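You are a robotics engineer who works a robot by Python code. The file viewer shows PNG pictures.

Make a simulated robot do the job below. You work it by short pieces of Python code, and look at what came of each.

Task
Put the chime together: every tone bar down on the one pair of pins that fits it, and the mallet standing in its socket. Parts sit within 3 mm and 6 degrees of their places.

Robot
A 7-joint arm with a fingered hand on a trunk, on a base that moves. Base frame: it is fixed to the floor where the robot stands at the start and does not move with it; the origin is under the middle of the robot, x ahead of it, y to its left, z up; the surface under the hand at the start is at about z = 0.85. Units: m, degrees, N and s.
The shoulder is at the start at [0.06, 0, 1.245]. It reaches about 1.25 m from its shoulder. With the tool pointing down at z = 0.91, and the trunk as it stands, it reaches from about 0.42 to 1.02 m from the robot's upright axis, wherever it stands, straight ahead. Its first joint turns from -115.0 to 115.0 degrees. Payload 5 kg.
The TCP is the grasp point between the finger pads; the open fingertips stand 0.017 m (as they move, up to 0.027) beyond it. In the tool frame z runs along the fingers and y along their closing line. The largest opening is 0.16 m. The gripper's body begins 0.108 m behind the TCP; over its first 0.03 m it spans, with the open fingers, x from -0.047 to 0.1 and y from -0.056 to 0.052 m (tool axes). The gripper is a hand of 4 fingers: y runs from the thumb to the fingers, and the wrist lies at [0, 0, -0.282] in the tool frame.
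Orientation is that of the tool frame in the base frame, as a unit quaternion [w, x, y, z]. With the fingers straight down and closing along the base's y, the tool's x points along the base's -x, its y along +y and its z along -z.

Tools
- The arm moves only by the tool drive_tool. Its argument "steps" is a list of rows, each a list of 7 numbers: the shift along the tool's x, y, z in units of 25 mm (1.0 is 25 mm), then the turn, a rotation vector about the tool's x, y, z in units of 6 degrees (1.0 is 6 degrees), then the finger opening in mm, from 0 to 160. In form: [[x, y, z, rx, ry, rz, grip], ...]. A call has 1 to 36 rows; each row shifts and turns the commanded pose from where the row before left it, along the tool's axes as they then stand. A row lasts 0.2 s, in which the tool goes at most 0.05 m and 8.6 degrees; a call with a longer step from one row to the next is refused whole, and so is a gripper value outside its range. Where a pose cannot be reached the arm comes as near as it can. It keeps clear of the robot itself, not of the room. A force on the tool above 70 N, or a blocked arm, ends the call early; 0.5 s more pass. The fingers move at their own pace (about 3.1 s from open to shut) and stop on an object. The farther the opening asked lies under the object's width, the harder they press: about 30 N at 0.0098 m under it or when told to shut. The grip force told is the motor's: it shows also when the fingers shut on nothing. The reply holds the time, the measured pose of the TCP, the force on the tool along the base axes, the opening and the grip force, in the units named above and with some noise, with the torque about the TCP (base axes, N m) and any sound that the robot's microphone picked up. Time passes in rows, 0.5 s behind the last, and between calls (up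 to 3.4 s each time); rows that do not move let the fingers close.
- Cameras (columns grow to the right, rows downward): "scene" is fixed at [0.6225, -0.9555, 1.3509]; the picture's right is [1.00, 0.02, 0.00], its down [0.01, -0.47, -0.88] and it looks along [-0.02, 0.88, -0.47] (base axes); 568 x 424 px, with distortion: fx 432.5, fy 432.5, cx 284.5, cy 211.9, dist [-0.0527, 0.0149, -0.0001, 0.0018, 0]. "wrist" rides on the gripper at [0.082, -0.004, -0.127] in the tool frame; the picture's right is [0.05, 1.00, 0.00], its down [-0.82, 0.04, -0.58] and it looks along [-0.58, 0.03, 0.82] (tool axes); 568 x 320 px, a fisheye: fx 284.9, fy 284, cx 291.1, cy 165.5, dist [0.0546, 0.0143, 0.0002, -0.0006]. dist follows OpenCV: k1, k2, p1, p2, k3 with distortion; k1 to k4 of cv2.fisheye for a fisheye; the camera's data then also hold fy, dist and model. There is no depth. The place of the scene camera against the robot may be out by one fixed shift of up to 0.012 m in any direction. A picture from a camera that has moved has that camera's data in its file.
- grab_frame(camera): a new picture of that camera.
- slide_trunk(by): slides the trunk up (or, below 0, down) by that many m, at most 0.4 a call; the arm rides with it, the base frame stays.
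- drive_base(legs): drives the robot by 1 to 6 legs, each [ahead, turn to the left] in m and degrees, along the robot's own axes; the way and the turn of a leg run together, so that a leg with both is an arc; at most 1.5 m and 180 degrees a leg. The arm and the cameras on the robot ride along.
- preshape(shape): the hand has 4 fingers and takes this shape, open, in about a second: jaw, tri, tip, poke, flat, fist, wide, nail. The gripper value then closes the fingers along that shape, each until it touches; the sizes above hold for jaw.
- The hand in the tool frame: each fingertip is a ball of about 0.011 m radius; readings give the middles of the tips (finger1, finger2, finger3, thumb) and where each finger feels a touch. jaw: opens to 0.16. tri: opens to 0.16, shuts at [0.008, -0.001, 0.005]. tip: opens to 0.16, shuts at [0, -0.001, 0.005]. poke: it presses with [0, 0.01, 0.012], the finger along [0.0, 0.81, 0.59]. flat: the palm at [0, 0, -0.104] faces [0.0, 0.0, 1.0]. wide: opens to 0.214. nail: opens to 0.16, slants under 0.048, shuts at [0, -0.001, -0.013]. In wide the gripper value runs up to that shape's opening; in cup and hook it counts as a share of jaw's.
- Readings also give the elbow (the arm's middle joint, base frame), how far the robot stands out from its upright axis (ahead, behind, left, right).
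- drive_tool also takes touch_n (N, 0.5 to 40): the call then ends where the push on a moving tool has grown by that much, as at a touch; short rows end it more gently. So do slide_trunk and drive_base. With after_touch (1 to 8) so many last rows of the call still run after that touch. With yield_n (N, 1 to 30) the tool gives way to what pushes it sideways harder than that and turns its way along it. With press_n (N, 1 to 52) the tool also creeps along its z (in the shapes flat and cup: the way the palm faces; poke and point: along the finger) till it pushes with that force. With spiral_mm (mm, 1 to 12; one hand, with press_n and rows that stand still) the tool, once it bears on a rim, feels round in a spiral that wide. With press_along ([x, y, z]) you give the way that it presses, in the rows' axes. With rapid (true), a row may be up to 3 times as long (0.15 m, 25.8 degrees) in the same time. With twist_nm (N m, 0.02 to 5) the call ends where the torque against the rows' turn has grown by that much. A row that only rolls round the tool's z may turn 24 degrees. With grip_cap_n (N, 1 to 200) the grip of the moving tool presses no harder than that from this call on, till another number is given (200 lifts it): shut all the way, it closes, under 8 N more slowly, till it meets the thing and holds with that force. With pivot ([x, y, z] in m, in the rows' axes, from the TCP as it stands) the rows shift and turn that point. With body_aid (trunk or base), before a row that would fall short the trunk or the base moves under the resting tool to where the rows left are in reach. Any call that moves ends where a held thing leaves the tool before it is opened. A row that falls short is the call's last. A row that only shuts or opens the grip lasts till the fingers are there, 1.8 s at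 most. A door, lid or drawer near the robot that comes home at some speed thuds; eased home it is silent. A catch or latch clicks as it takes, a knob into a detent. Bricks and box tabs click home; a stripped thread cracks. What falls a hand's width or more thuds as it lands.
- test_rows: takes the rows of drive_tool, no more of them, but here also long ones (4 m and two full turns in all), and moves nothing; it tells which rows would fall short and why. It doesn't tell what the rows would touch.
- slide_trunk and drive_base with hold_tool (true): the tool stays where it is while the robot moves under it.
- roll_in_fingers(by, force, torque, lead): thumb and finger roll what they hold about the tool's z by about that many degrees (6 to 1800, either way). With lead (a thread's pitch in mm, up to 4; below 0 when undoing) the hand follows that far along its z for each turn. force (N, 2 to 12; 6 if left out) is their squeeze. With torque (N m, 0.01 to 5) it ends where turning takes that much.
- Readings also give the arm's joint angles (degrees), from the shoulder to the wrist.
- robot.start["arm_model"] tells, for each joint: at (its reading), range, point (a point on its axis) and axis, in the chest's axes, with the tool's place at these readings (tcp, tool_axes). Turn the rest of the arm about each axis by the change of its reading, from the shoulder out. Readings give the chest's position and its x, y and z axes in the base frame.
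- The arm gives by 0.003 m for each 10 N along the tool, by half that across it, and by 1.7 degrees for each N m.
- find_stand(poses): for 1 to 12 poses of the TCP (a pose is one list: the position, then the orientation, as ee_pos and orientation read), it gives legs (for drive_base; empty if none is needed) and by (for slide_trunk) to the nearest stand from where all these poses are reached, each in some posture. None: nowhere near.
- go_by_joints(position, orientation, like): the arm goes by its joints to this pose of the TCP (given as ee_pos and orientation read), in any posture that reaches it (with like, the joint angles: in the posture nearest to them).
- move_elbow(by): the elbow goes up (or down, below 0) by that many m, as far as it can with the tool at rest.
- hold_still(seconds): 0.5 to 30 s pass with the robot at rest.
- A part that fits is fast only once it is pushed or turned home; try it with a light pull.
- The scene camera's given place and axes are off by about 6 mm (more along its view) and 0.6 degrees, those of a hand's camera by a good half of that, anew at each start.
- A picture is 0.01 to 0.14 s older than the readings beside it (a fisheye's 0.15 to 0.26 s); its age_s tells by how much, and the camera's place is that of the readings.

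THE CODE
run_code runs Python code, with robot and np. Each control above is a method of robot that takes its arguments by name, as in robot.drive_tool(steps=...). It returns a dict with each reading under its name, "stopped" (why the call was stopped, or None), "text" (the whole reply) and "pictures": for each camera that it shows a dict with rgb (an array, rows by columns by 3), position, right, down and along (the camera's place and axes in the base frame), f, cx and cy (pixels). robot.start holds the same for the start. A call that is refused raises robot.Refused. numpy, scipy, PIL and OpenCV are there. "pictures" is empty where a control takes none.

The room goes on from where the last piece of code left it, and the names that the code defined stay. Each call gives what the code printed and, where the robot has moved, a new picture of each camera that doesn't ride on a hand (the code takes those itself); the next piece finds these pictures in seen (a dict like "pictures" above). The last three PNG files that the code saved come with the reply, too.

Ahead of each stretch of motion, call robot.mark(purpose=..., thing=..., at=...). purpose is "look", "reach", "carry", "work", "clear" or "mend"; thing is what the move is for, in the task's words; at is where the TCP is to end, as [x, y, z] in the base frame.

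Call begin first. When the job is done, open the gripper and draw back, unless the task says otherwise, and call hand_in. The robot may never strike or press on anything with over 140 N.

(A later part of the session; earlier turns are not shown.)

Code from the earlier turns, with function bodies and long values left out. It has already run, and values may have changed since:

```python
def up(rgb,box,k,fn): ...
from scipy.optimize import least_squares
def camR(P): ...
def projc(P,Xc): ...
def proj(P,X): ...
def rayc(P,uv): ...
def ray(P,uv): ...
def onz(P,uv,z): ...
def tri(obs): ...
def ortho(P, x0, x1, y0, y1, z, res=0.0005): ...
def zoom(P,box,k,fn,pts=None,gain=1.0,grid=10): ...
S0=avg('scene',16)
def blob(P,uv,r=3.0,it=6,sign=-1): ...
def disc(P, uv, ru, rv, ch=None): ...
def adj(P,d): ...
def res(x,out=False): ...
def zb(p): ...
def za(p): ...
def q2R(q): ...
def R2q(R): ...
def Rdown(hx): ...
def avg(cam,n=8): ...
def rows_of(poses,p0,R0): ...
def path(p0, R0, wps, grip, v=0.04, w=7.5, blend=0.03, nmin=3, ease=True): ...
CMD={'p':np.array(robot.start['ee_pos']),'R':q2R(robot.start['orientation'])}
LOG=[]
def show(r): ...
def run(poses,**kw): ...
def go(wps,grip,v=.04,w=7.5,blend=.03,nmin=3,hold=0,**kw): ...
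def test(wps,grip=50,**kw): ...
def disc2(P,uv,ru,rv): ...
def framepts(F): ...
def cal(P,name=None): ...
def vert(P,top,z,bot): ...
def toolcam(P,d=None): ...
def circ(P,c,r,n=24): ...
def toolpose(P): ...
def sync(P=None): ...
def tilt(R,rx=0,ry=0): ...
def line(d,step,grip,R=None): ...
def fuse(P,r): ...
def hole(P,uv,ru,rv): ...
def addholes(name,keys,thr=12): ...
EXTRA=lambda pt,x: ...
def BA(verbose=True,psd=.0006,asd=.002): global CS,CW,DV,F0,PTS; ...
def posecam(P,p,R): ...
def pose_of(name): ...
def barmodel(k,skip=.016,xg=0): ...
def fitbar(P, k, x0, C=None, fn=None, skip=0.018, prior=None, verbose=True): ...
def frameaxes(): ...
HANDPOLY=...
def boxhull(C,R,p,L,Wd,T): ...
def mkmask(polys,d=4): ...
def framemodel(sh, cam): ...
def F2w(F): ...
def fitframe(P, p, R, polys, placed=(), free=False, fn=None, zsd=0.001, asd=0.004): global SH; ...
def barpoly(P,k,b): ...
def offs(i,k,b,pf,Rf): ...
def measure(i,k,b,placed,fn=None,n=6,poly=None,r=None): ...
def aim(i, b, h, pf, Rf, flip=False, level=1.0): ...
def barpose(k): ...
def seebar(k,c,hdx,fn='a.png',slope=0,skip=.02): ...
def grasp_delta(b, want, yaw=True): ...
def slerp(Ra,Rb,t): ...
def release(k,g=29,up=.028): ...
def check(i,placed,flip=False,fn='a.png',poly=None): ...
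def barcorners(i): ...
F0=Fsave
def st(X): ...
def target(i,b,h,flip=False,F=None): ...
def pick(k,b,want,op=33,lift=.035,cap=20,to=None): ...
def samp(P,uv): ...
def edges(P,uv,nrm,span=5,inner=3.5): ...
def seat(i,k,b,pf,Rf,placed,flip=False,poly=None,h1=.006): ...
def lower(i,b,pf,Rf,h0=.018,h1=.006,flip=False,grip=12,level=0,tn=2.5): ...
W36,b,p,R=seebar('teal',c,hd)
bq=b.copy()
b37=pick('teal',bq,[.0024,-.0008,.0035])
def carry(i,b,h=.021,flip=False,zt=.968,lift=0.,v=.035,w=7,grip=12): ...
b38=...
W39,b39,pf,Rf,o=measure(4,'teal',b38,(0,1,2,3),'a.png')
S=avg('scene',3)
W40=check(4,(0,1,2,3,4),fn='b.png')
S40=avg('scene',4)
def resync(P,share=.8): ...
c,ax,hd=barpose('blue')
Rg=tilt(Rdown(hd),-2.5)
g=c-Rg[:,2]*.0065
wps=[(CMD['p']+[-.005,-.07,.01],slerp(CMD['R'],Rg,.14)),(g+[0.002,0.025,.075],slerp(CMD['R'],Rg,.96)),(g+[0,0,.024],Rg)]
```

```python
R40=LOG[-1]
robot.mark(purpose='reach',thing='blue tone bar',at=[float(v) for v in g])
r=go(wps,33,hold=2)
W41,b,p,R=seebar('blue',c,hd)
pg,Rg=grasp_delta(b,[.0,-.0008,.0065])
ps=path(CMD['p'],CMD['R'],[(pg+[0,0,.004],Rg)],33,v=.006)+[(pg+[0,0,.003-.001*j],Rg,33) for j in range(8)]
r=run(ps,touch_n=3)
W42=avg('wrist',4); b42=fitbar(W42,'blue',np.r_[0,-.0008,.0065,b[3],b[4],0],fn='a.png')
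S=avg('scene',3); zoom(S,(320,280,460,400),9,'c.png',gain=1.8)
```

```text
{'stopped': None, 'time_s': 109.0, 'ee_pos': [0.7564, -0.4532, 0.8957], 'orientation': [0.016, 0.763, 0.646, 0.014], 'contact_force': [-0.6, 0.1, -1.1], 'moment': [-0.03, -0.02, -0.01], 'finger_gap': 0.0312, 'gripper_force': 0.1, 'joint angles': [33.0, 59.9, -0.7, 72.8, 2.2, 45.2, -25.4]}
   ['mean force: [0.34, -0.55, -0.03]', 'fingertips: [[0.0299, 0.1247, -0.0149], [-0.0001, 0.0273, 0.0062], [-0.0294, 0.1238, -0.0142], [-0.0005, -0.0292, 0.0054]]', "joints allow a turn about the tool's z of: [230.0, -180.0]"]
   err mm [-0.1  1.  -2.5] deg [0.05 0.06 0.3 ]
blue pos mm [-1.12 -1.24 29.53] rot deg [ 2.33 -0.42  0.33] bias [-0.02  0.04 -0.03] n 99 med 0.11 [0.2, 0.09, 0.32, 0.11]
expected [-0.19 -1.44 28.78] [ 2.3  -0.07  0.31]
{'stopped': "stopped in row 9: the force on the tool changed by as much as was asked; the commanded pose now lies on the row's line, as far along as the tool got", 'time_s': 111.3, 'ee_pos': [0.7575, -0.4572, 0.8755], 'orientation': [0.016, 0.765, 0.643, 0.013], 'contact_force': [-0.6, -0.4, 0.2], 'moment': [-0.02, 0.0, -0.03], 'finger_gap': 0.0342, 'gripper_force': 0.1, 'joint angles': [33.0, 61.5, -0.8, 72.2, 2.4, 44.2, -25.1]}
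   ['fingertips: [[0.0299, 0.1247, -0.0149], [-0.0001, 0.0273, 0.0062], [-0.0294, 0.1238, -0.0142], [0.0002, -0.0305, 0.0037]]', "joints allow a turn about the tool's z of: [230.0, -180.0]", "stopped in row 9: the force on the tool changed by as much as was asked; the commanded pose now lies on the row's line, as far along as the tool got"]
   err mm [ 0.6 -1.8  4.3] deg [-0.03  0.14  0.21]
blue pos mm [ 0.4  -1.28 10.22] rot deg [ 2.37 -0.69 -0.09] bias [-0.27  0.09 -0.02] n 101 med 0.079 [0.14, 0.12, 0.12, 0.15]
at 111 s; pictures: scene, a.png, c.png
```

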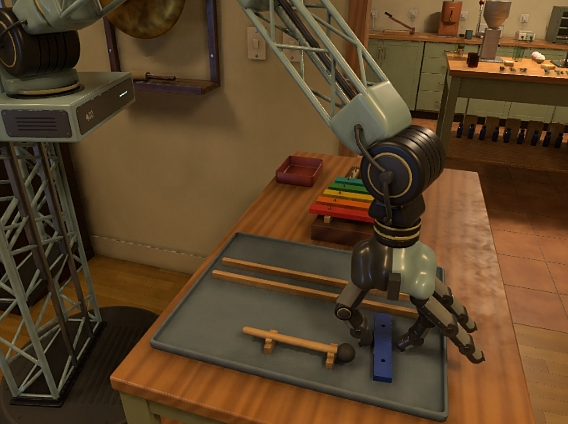

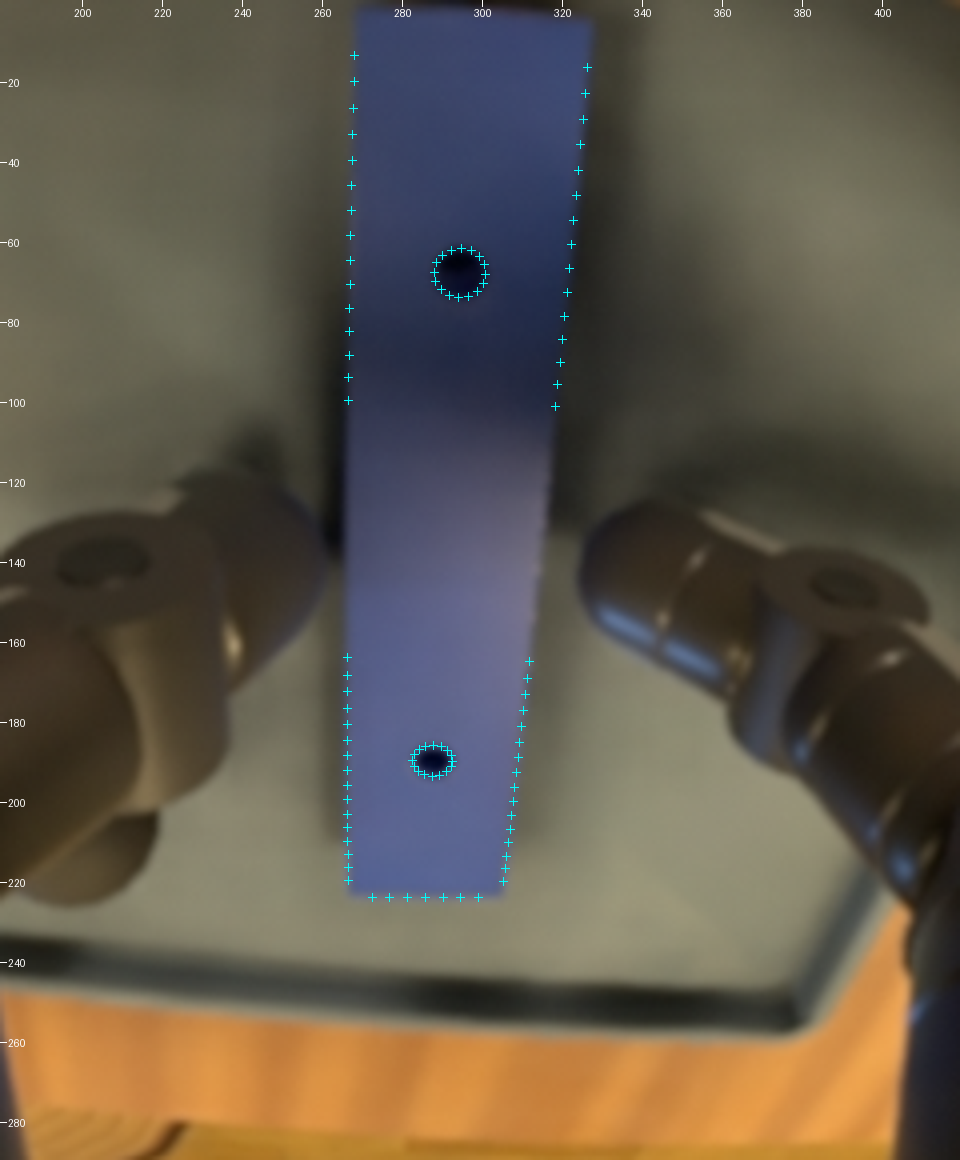

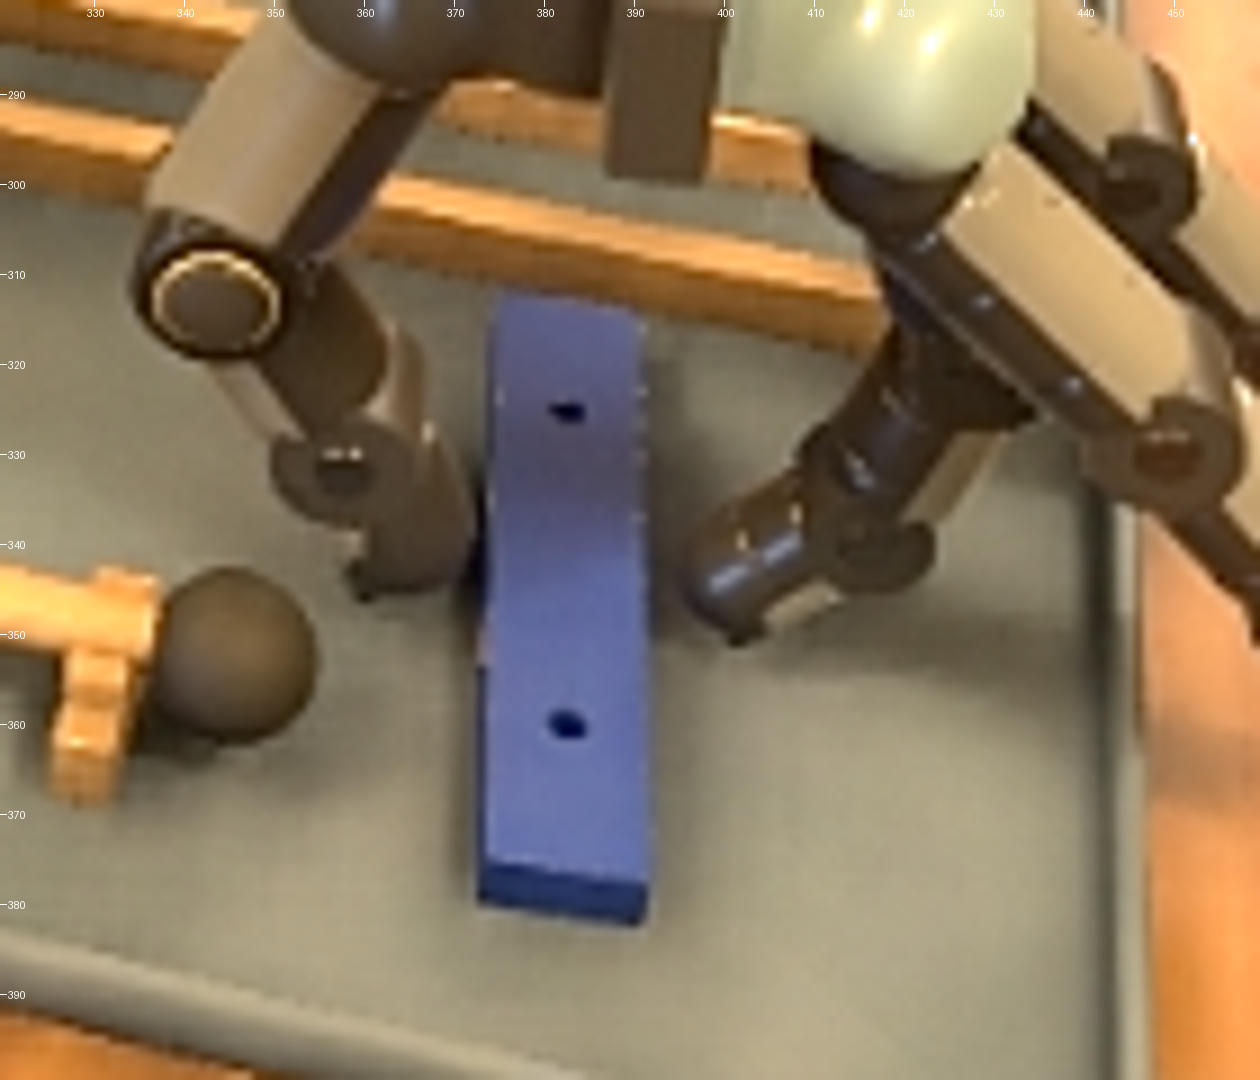

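```python
p,R=toolpose(fuse(W40,R40)); p40,R40f=fitframe(W40,p,R,HANDPOLY,(0,1,2,3,4))
RF,pF=F2w(F0)
def incam(C):
    Q=dict(C); Q['position']=RF.T@(C['position']-pF); Q['right'],Q['down'],Q['along']=(RF.T@camR(C)).T; return Q
C40=incam(posecam(W40,p40,R40f))
def sockmodel(x,cam):
    X=[];N=[];TG=[];T=[]; c=np.array([x[0],x[1],x[2]]); Z=np.array([0,0,1.]); d=cam-c; d[2]=0; d/=np.linalg.norm(d); e=np.cross(Z,d)
    for a in np.arange(24)*np.pi/12:
        n=d*np.cos(a)+e*np.sin(a); X+=[c+n*x[3],c+n*x[4]]; N+=[n,-n]; TG+=[np.cross(Z,n)]*2; T+=[0,1]
    for a in np.linspace(-1.2,1.2,11):
        n=d*np.cos(a)+e*np.sin(a); X.append(np.array([x[0],x[1],-.014])+n*x[3]); N.append(n); TG.append(np.cross(Z,n)); T.append(2)
    for z in np.linspace(-.01,x[2]-.004,8):
        for q in (-1,1): X.append(np.array([x[0],x[1],z])+q*e*x[3]); N.append(q*e); TG.append(Z); T.append(3)
    return np.array(X),np.array(N),np.array(TG),np.array(T)
def fitsock(P,C,x,fn=None,box=(420,80,510,160)):
    for span in (3.5,2,1.5,1.5):
        X,N,TG,T=sockmodel(x,C['position']); uv=proj(C,X); n=proj(C,X+N*1e-4)-uv; tg=proj(C,X+TG*1e-4)-uv; tg/=np.linalg.norm(tg,axis=1)[:,None]; nn=np.c_[tg[:,1],-tg[:,0]]; nn*=np.sign((nn*n).sum(1))[:,None]
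        o,s_=edges(P,uv,nn,span,2); ok=np.isfinite(o)&(s_>2); tgt=uv+nn*np.nan_to_num(o)[:,None]
        s=least_squares(lambda x:((proj(C,sockmodel(x,C['position'])[0])-tgt)*nn).sum(1)[ok]/.25,x,x_scale=.001,loss='cauchy'); x=s.x
    print('socket',(x*1e3).round(2),ok.sum(),np.median(np.abs(s.fun))*.25)
    if fn: zoom(P,box,12,fn,pts=proj(C,sockmodel(x,C['position'])[0]),gain=1.2)
    return x
X0=tri([(incam(cal(S0)),(370.5,159.7)),(C40,(473,130))]); print(X0)
SK=fitsock(W40,C40,np.r_[X0[0],.011,.0075],'a.png')
```

```text
frame fit: shift mm [-0.81  0.31 -0.43] turn deg [-0.27  0.01  0.02] sd [0.11 0.18 0.3 ] [0.14 0.14 0.04] n [(40, -0.11, 0.12), (10, 0.11, 0.11), (16, -0.06, 0.07), (6, 0.15, 0.25), (19, 0.02, 0.08), (22, -0.36, 0.39)]
(array([-0.0006,  0.2969,  0.0209]), [array([ 0.05, -0.03]), array([-0.06, -0.2 ])])
socket [ -0.16 297.72  21.27  12.45   9.29] 72 0.06751396960807565
at 111 s; pictures: a.png
```

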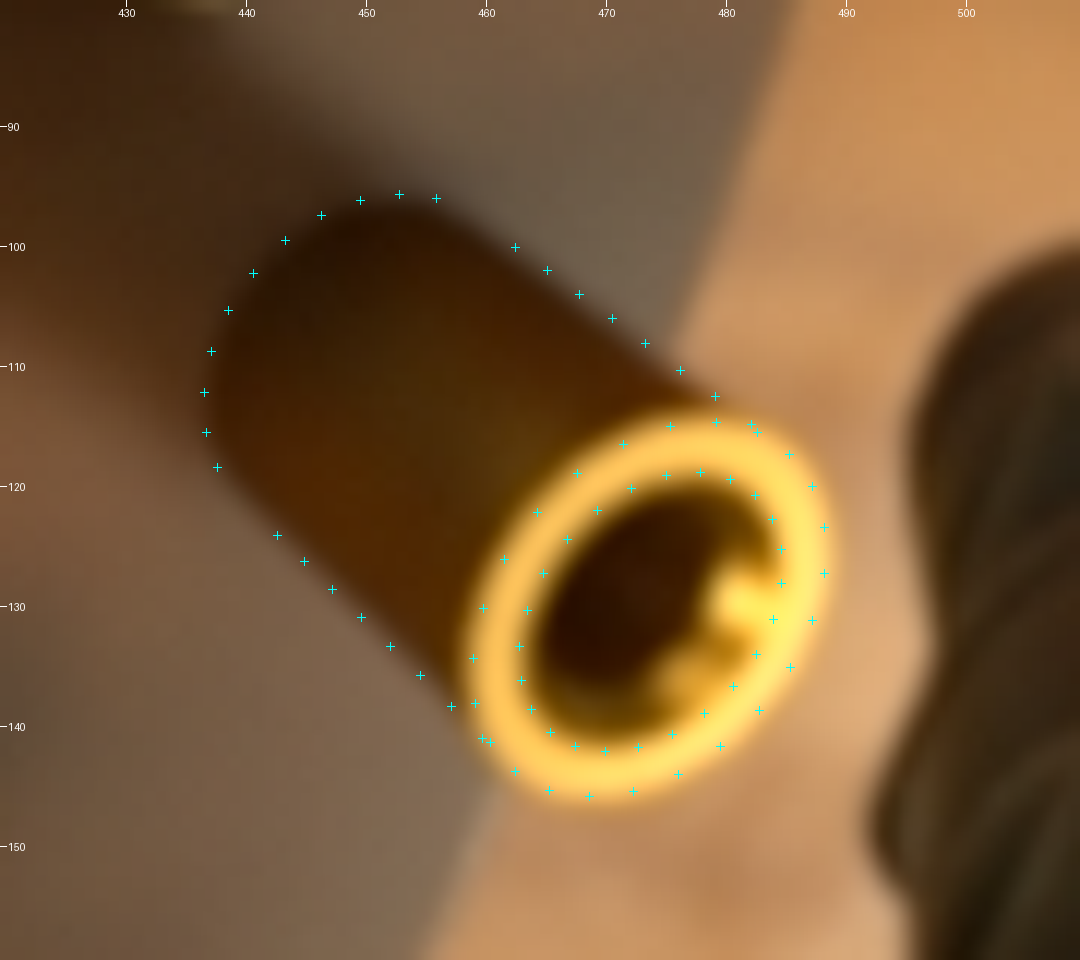

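```python
robot.mark(purpose='mend',thing='blue tone bar',at=[float(v) for v in CMD['p']])
R0=Rdown(hd)
r=go([(CMD['p']+[0,0,.038],R0)],40,v=.02)
r=robot.preshape(shape='nail'); LOG.append(r); show(r)
r=run(path(CMD['p'],CMD['R'],[(CMD['p']-[0,0,.012],R0)],36,v=.0011))
W43=avg('wrist',4); zoom(W43,(0,0,568,320),2,'a.png',grid=20,gain=1.4)
S=avg('scene',3); zoom(S,(320,270,480,400),8,'c.png',gain=1.8)
```

```text
{'stopped': None, 'time_s': 112.6, 'ee_pos': [0.7568, -0.454, 0.9149], 'orientation': [-0.001, 0.765, 0.644, 0.004], 'contact_force': [0.7, 0.3, -0.4], 'moment': [0.0, -0.04, -0.03], 'finger_gap': 0.0405, 'gripper_force': 0.0, 'joint angles': [32.6, 59.5, -1.2, 70.7, 2.0, 49.8, -24.6]}
   ['fingertips: [[0.0299, 0.1247, -0.0149], [-0.0003, 0.0302, 0.0068], [-0.0294, 0.1238, -0.0142], [-0.0002, -0.0334, 0.0042]]', "joints allow a turn about the tool's z of: [230.0, -180.0]"]
   err mm [-0.7  3.2  1.4] deg [ 0.38 -0.28 -0.03]
{'stopped': None, 'time_s': 113.5, 'ee_pos': [0.7563, -0.4544, 0.9147], 'orientation': [-0.001, 0.765, 0.644, 0.004], 'contact_force': [-0.2, -0.4, -0.3], 'moment': [0.0, 0.02, 0.03], 'finger_gap': 0.1597, 'gripper_force': 0.0, 'joint angles': [32.6, 59.6, -1.2, 70.6, 2.0, 49.8, -24.6]}
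   ['fingertips: [[0.0299, 0.1247, -0.0149], [-0.0002, 0.0895, 0.0059], [-0.0294, 0.1238, -0.0142], [0.0001, -0.0887, 0.006]]']
{'stopped': None, 'time_s': 119.0, 'ee_pos': [0.7573, -0.4553, 0.9029], 'orientation': [-0.001, 0.765, 0.644, 0.004], 'contact_force': [-0.2, 0.5, -0.5], 'moment': [0.0, -0.02, -0.04], 'finger_gap': 0.0357, 'gripper_force': 0.1, 'joint angles': [32.6, 60.5, -1.2, 70.3, 2.0, 49.2, -24.6]}
   ['fingertips: [[0.0308, 0.1231, -0.0129], [-0.0002, 0.0285, -0.0119], [-0.0309, 0.1218, -0.0119], [0.0005, -0.0312, -0.0146]]', "joints allow a turn about the tool's z of: [230.0, -180.0]"]
   err mm [-0.2  1.9  1.4] deg [ 0.38 -0.28 -0.03]
at 119 s; pictures: scene, a.png, c.png
```

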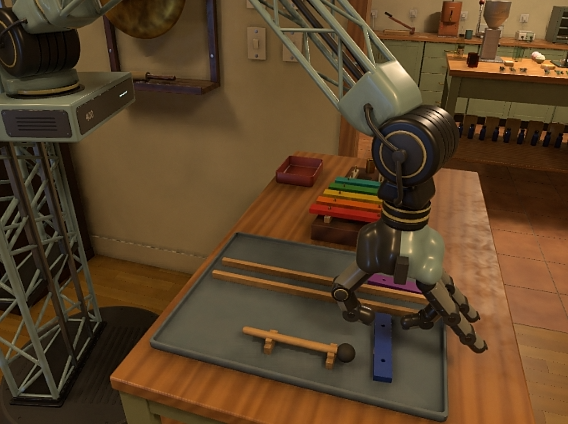

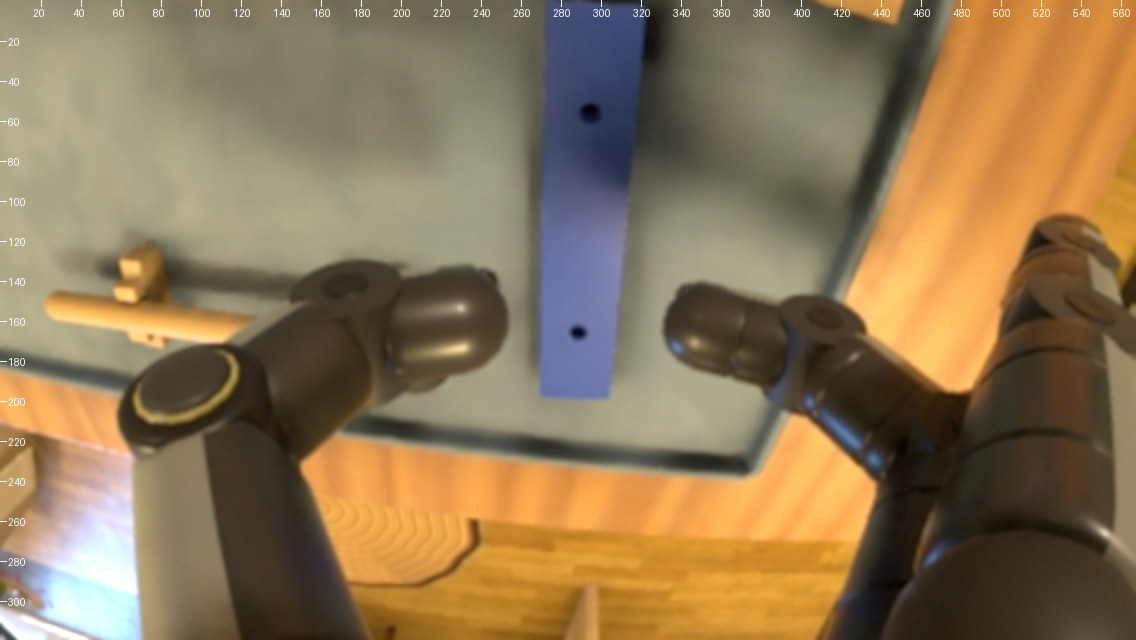

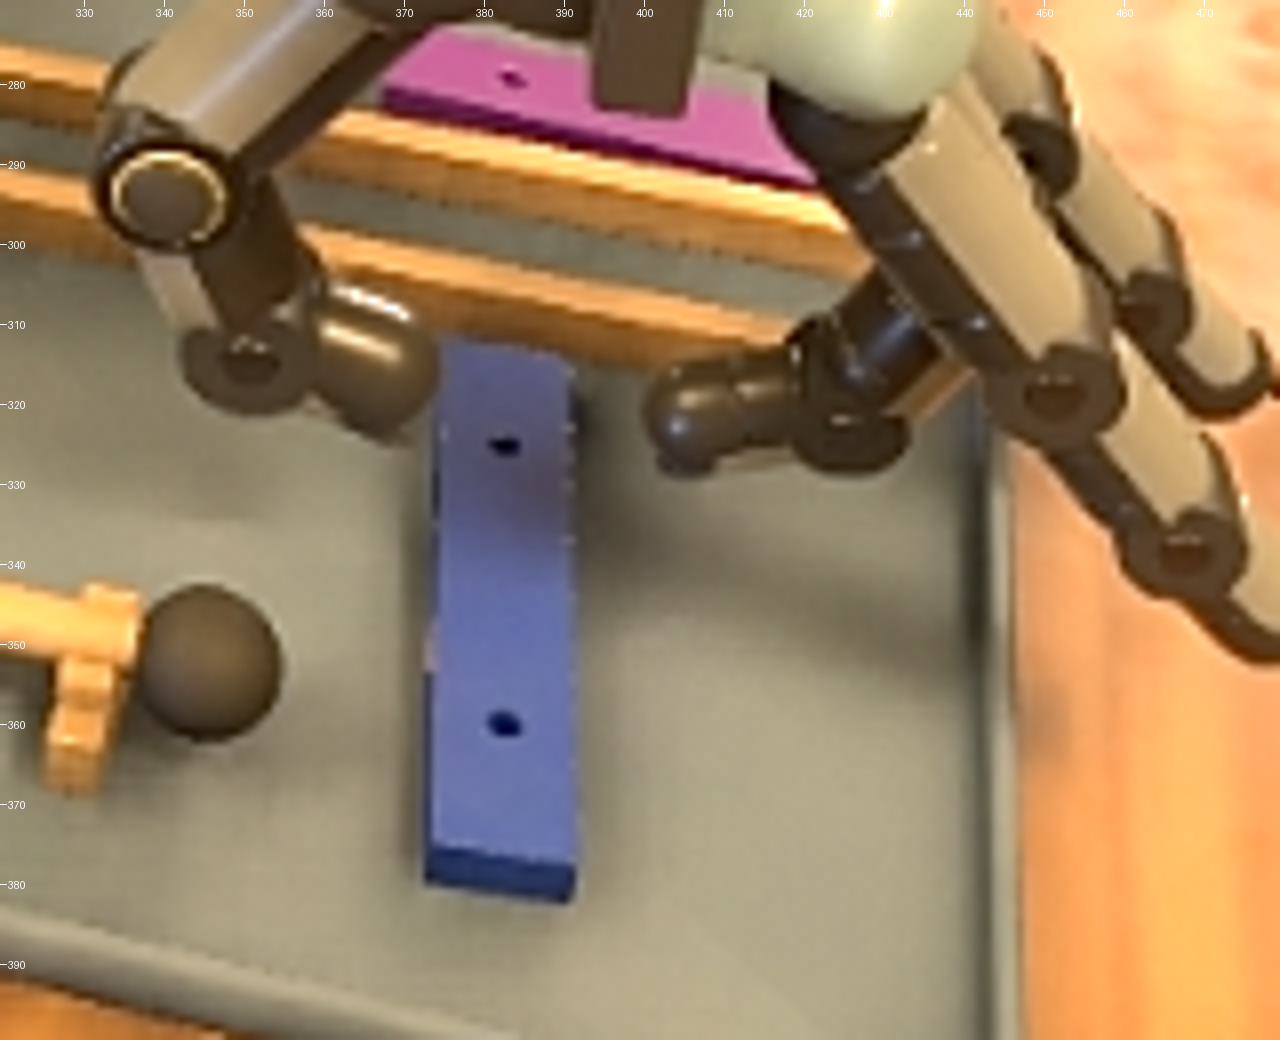

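```python
resync(W43,.7)
W44,b,p,R=seebar('blue',c,hd)
pg,Rg=grasp_delta(b,[.0,-.0008,-.012])
ps=path(CMD['p'],CMD['R'],[(pg+[0,0,.030],Rg),(pg+[0,0,.006],Rg)],36,v=.007,blend=.004)+[(pg+[0,0,.005-.001*j],Rg,36) for j in range(10)]
r=run(ps,touch_n=3)
W45=avg('wrist',4); b45=fitbar(W45,'blue',np.r_[0,-.0008,-.011,b[3],b[4],0],fn='a.png')
S=avg('scene',3); zoom(S,(320,280,480,400),8,'c.png',gain=1.8)
```

```text
blue pos mm [ 0.04 -0.99 35.82] rot deg [ 0.22 -0.6  -0.18] bias [-0.    0.09 -0.13] n 99 med 0.113 [0.19, 0.11, 0.17, 0.08]
expected [ 1.13 -0.91 35.88] [ 0.12 -0.49 -0.09]
{'stopped': "stopped in row 17: the force on the tool changed by as much as was asked; the commanded pose now lies on the row's line, as far along as the tool got", 'time_s': 123.2, 'ee_pos': [0.7572, -0.4541, 0.8542], 'orientation': [-0.001, 0.765, 0.644, 0.004], 'contact_force': [0.6, 0.1, 1.3], 'moment': [0.01, 0.03, 0.0], 'finger_gap': 0.036, 'gripper_force': 0.1, 'joint angles': [32.7, 64.3, -1.1, 69.1, 2.1, 46.6, -24.6]}
   ['fingertips: [[0.0308, 0.1231, -0.0129], [-0.0002, 0.0285, -0.0119], [-0.0309, 0.1218, -0.0119], [0.0005, -0.0312, -0.0146]]', 'touch: [-, -, -, [-0.0004, -0.0315, -0.0009]]', "joints allow a turn about the tool's z of: [230.0, -180.0]", "stopped in row 17: the force on the tool changed by as much as was asked; the commanded pose now lies on the row's line, as far along as the tool got"]
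   err mm [-0.1  1.8  3. ] deg [ 0.06 -0.14 -0.15]
blue pos mm [  0.25  -1.06 -11.72] rot deg [ 0.4  -0.81 -0.11] bias [-0.17  0.09 -0.01] n 101 med 0.137 [0.19, 0.13, 0.29, 0.14]
at 123 s; pictures: scene, a.png, c.png
```

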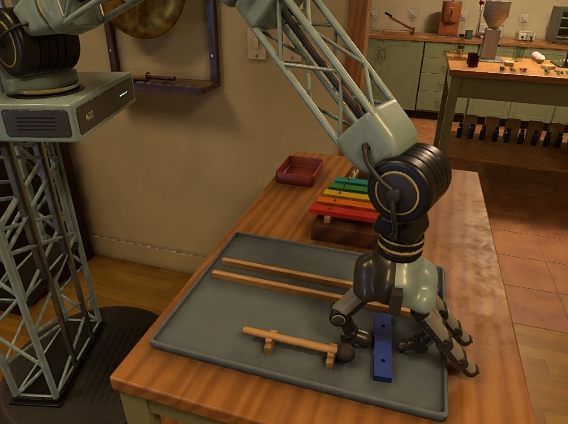

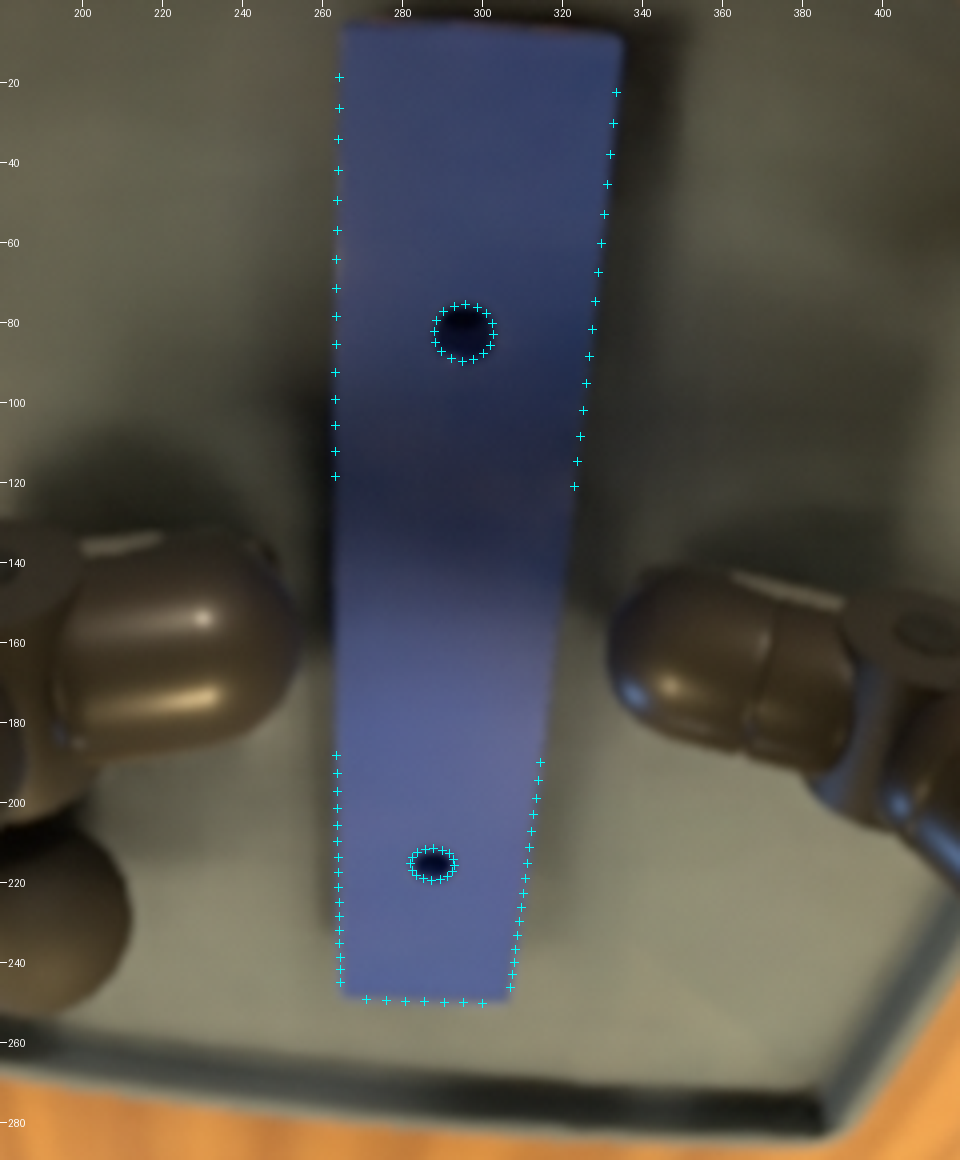

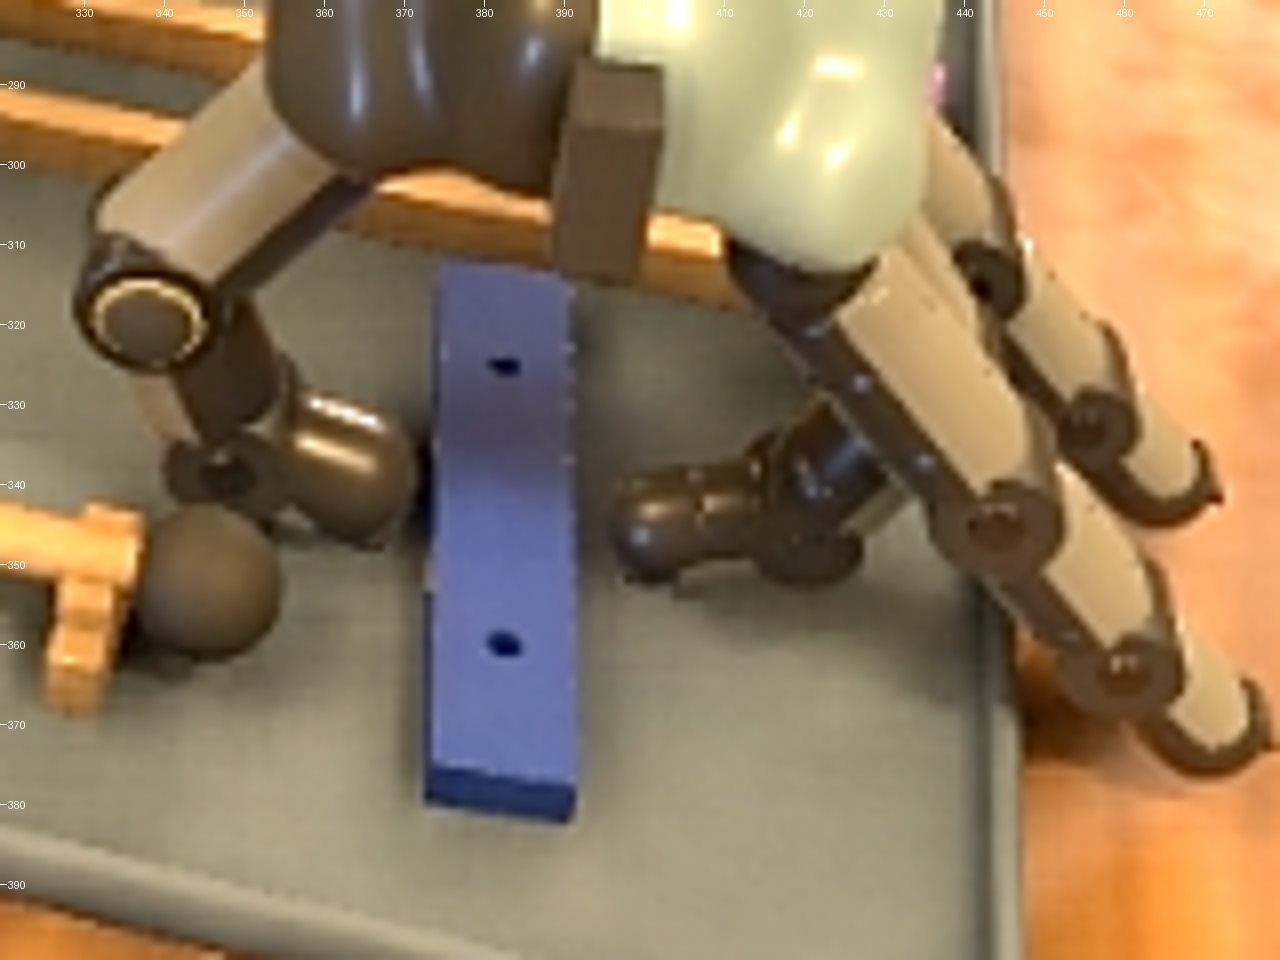

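```python
r=run([(CMD['p'].copy(),CMD['R'],0)]*6,grip_cap_n=12,press_n=3)
W46=avg('wrist',4); b46=fitbar(W46,'blue',b45,fn='a.png',skip=.022)
S=avg('scene',3); zoom(S,(320,280,480,400),8,'c.png',gain=1.8)
```

```text
{'stopped': None, 'time_s': 125.0, 'ee_pos': [0.7592, -0.4543, 0.855], 'orientation': [0.005, 0.765, 0.643, 0.008], 'contact_force': [2.4, -0.3, 4.2], 'moment': [-0.12, -0.45, -0.1], 'finger_gap': 0.0205, 'gripper_force': 12.1, 'joint angles': [32.7, 64.1, -1.0, 69.6, 2.2, 45.5, -24.7]}
   ['mean force: [0.96, -0.36, 2.39]', 'fingertips: [[0.0298, 0.1091, -0.0028], [-0.0007, 0.0193, -0.0119], [-0.0298, 0.1093, -0.0022], [0.0003, -0.0252, -0.014]]', 'touch: [[0.0314, 0.0995, -0.0053], [-0.0002, 0.0107, -0.012], [-0.0294, 0.1087, 0.0066], [-0.0002, -0.0141, -0.0123]]', "joints allow a turn about the tool's z of: [230.0, -180.0]"]
   err mm [ 2.  -0.2  0.8] deg [-0.23 -0.79 -0.09]
blue pos mm [  0.3   -1.74 -12.33] rot deg [-0.15 -0.78 -0.09] bias [-0.2   0.12 -0.02] n 95 med 0.097 [0.16, 0.11, 0.23, 0.16]
at 125 s; pictures: scene, a.png, c.png
```

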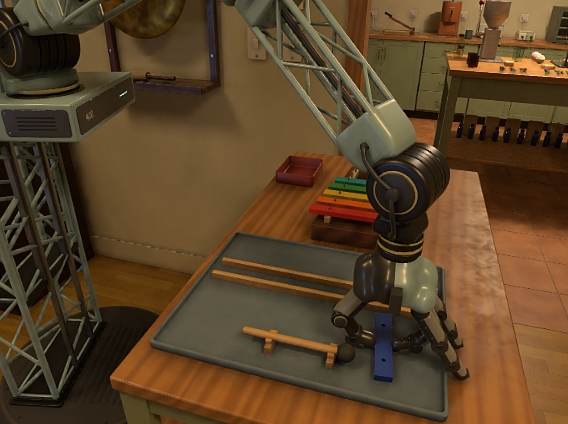

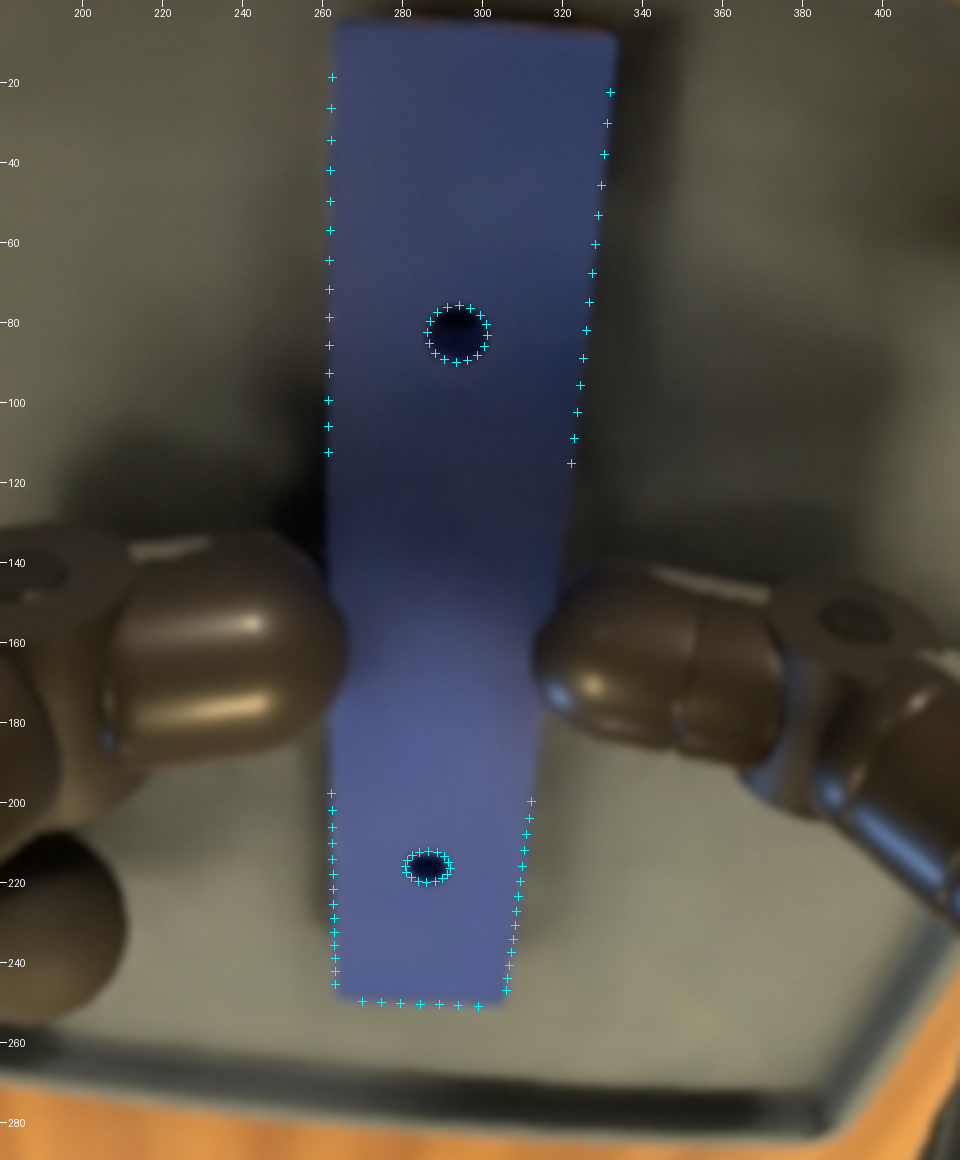

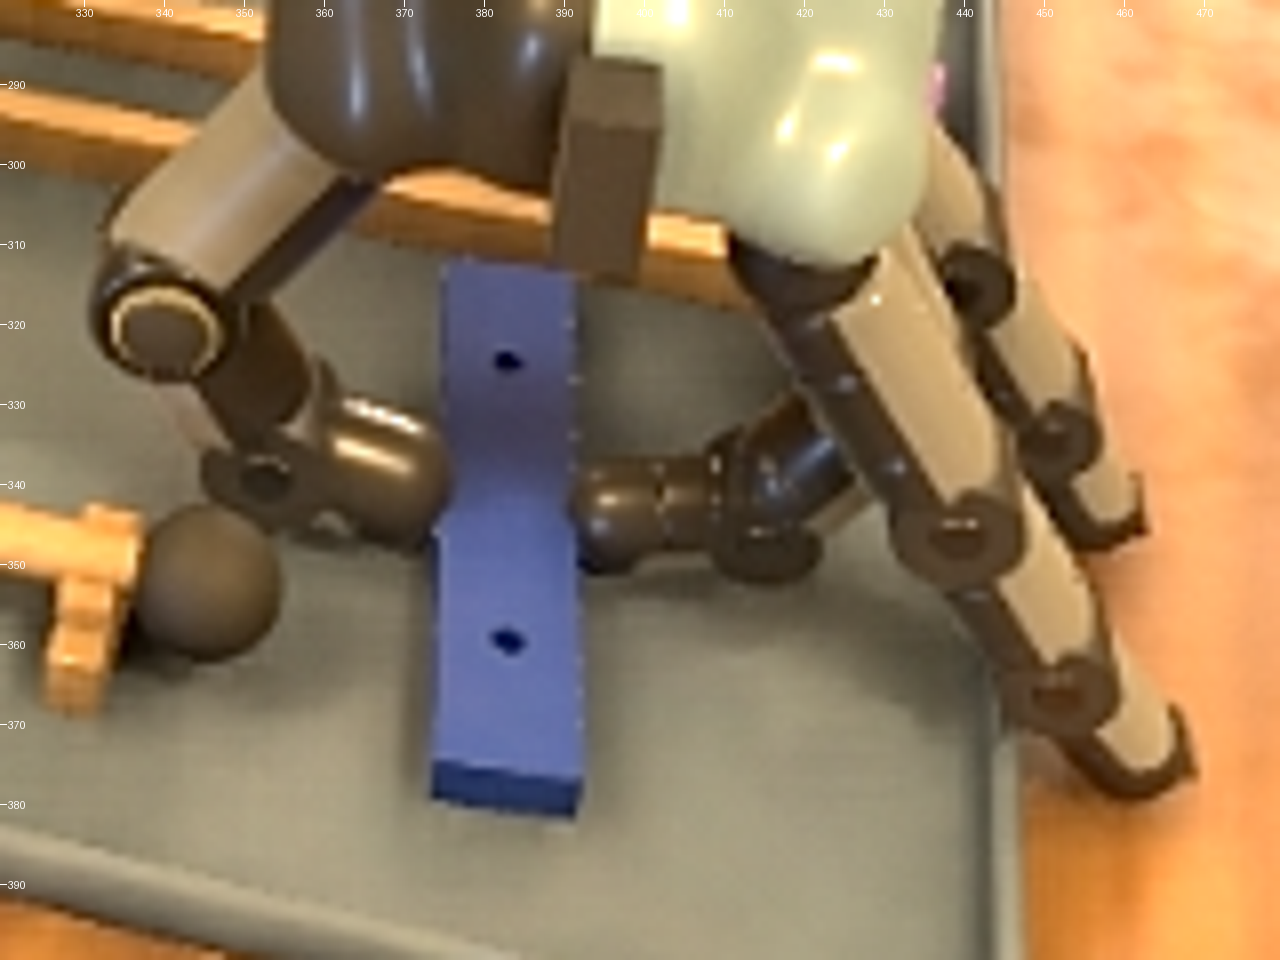

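```python
ROLL=0.
robot.mark(purpose='carry',thing='blue tone bar',at=[float(v) for v in target(5,b46,.011)[0]])
r=run(line([0,0,.048],.008,0))
W47=avg('wrist',4); b47=fitbar(W47,'blue',b46,fn='a.png',skip=.022)
zoom(W47,(0,0,568,320),3,'b.png',grid=20,gain=1.5)
S=avg('scene',3); zoom(S,(320,260,480,400),7,'c.png',gain=1.8)
```

```text
{'stopped': None, 'time_s': 126.7, 'ee_pos': [0.7574, -0.4547, 0.9017], 'orientation': [0.0, 0.763, 0.646, 0.002], 'contact_force': [0.1, 0.0, -0.4], 'moment': [-0.03, 0.06, 0.02], 'finger_gap': 0.0204, 'gripper_force': 11.8, 'joint angles': [32.4, 60.7, -1.3, 70.2, 1.7, 49.1, -24.7]}
   ['fingertips: [[0.0297, 0.1002, 0.0024], [-0.0007, 0.0193, -0.0119], [-0.0302, 0.1087, -0.0008], [0.0003, -0.0252, -0.014]]', 'touch: [-, [-0.0003, 0.011, -0.0124], -, [0.0004, -0.015, -0.0121]]', "joints allow a turn about the tool's z of: [230.0, -180.0]"]
   err mm [-1.8 -0.4 -1.3] deg [-0.01  0.9   0.41]
blue pos mm [  0.42  -1.83 -12.21] rot deg [-1.16 -1.01 -0.09] bias [-0.3   0.18 -0.02] n 95 med 0.107 [0.16, 0.12, 0.37, 0.18]
at 127 s; pictures: scene, a.png, b.png, c.png
```

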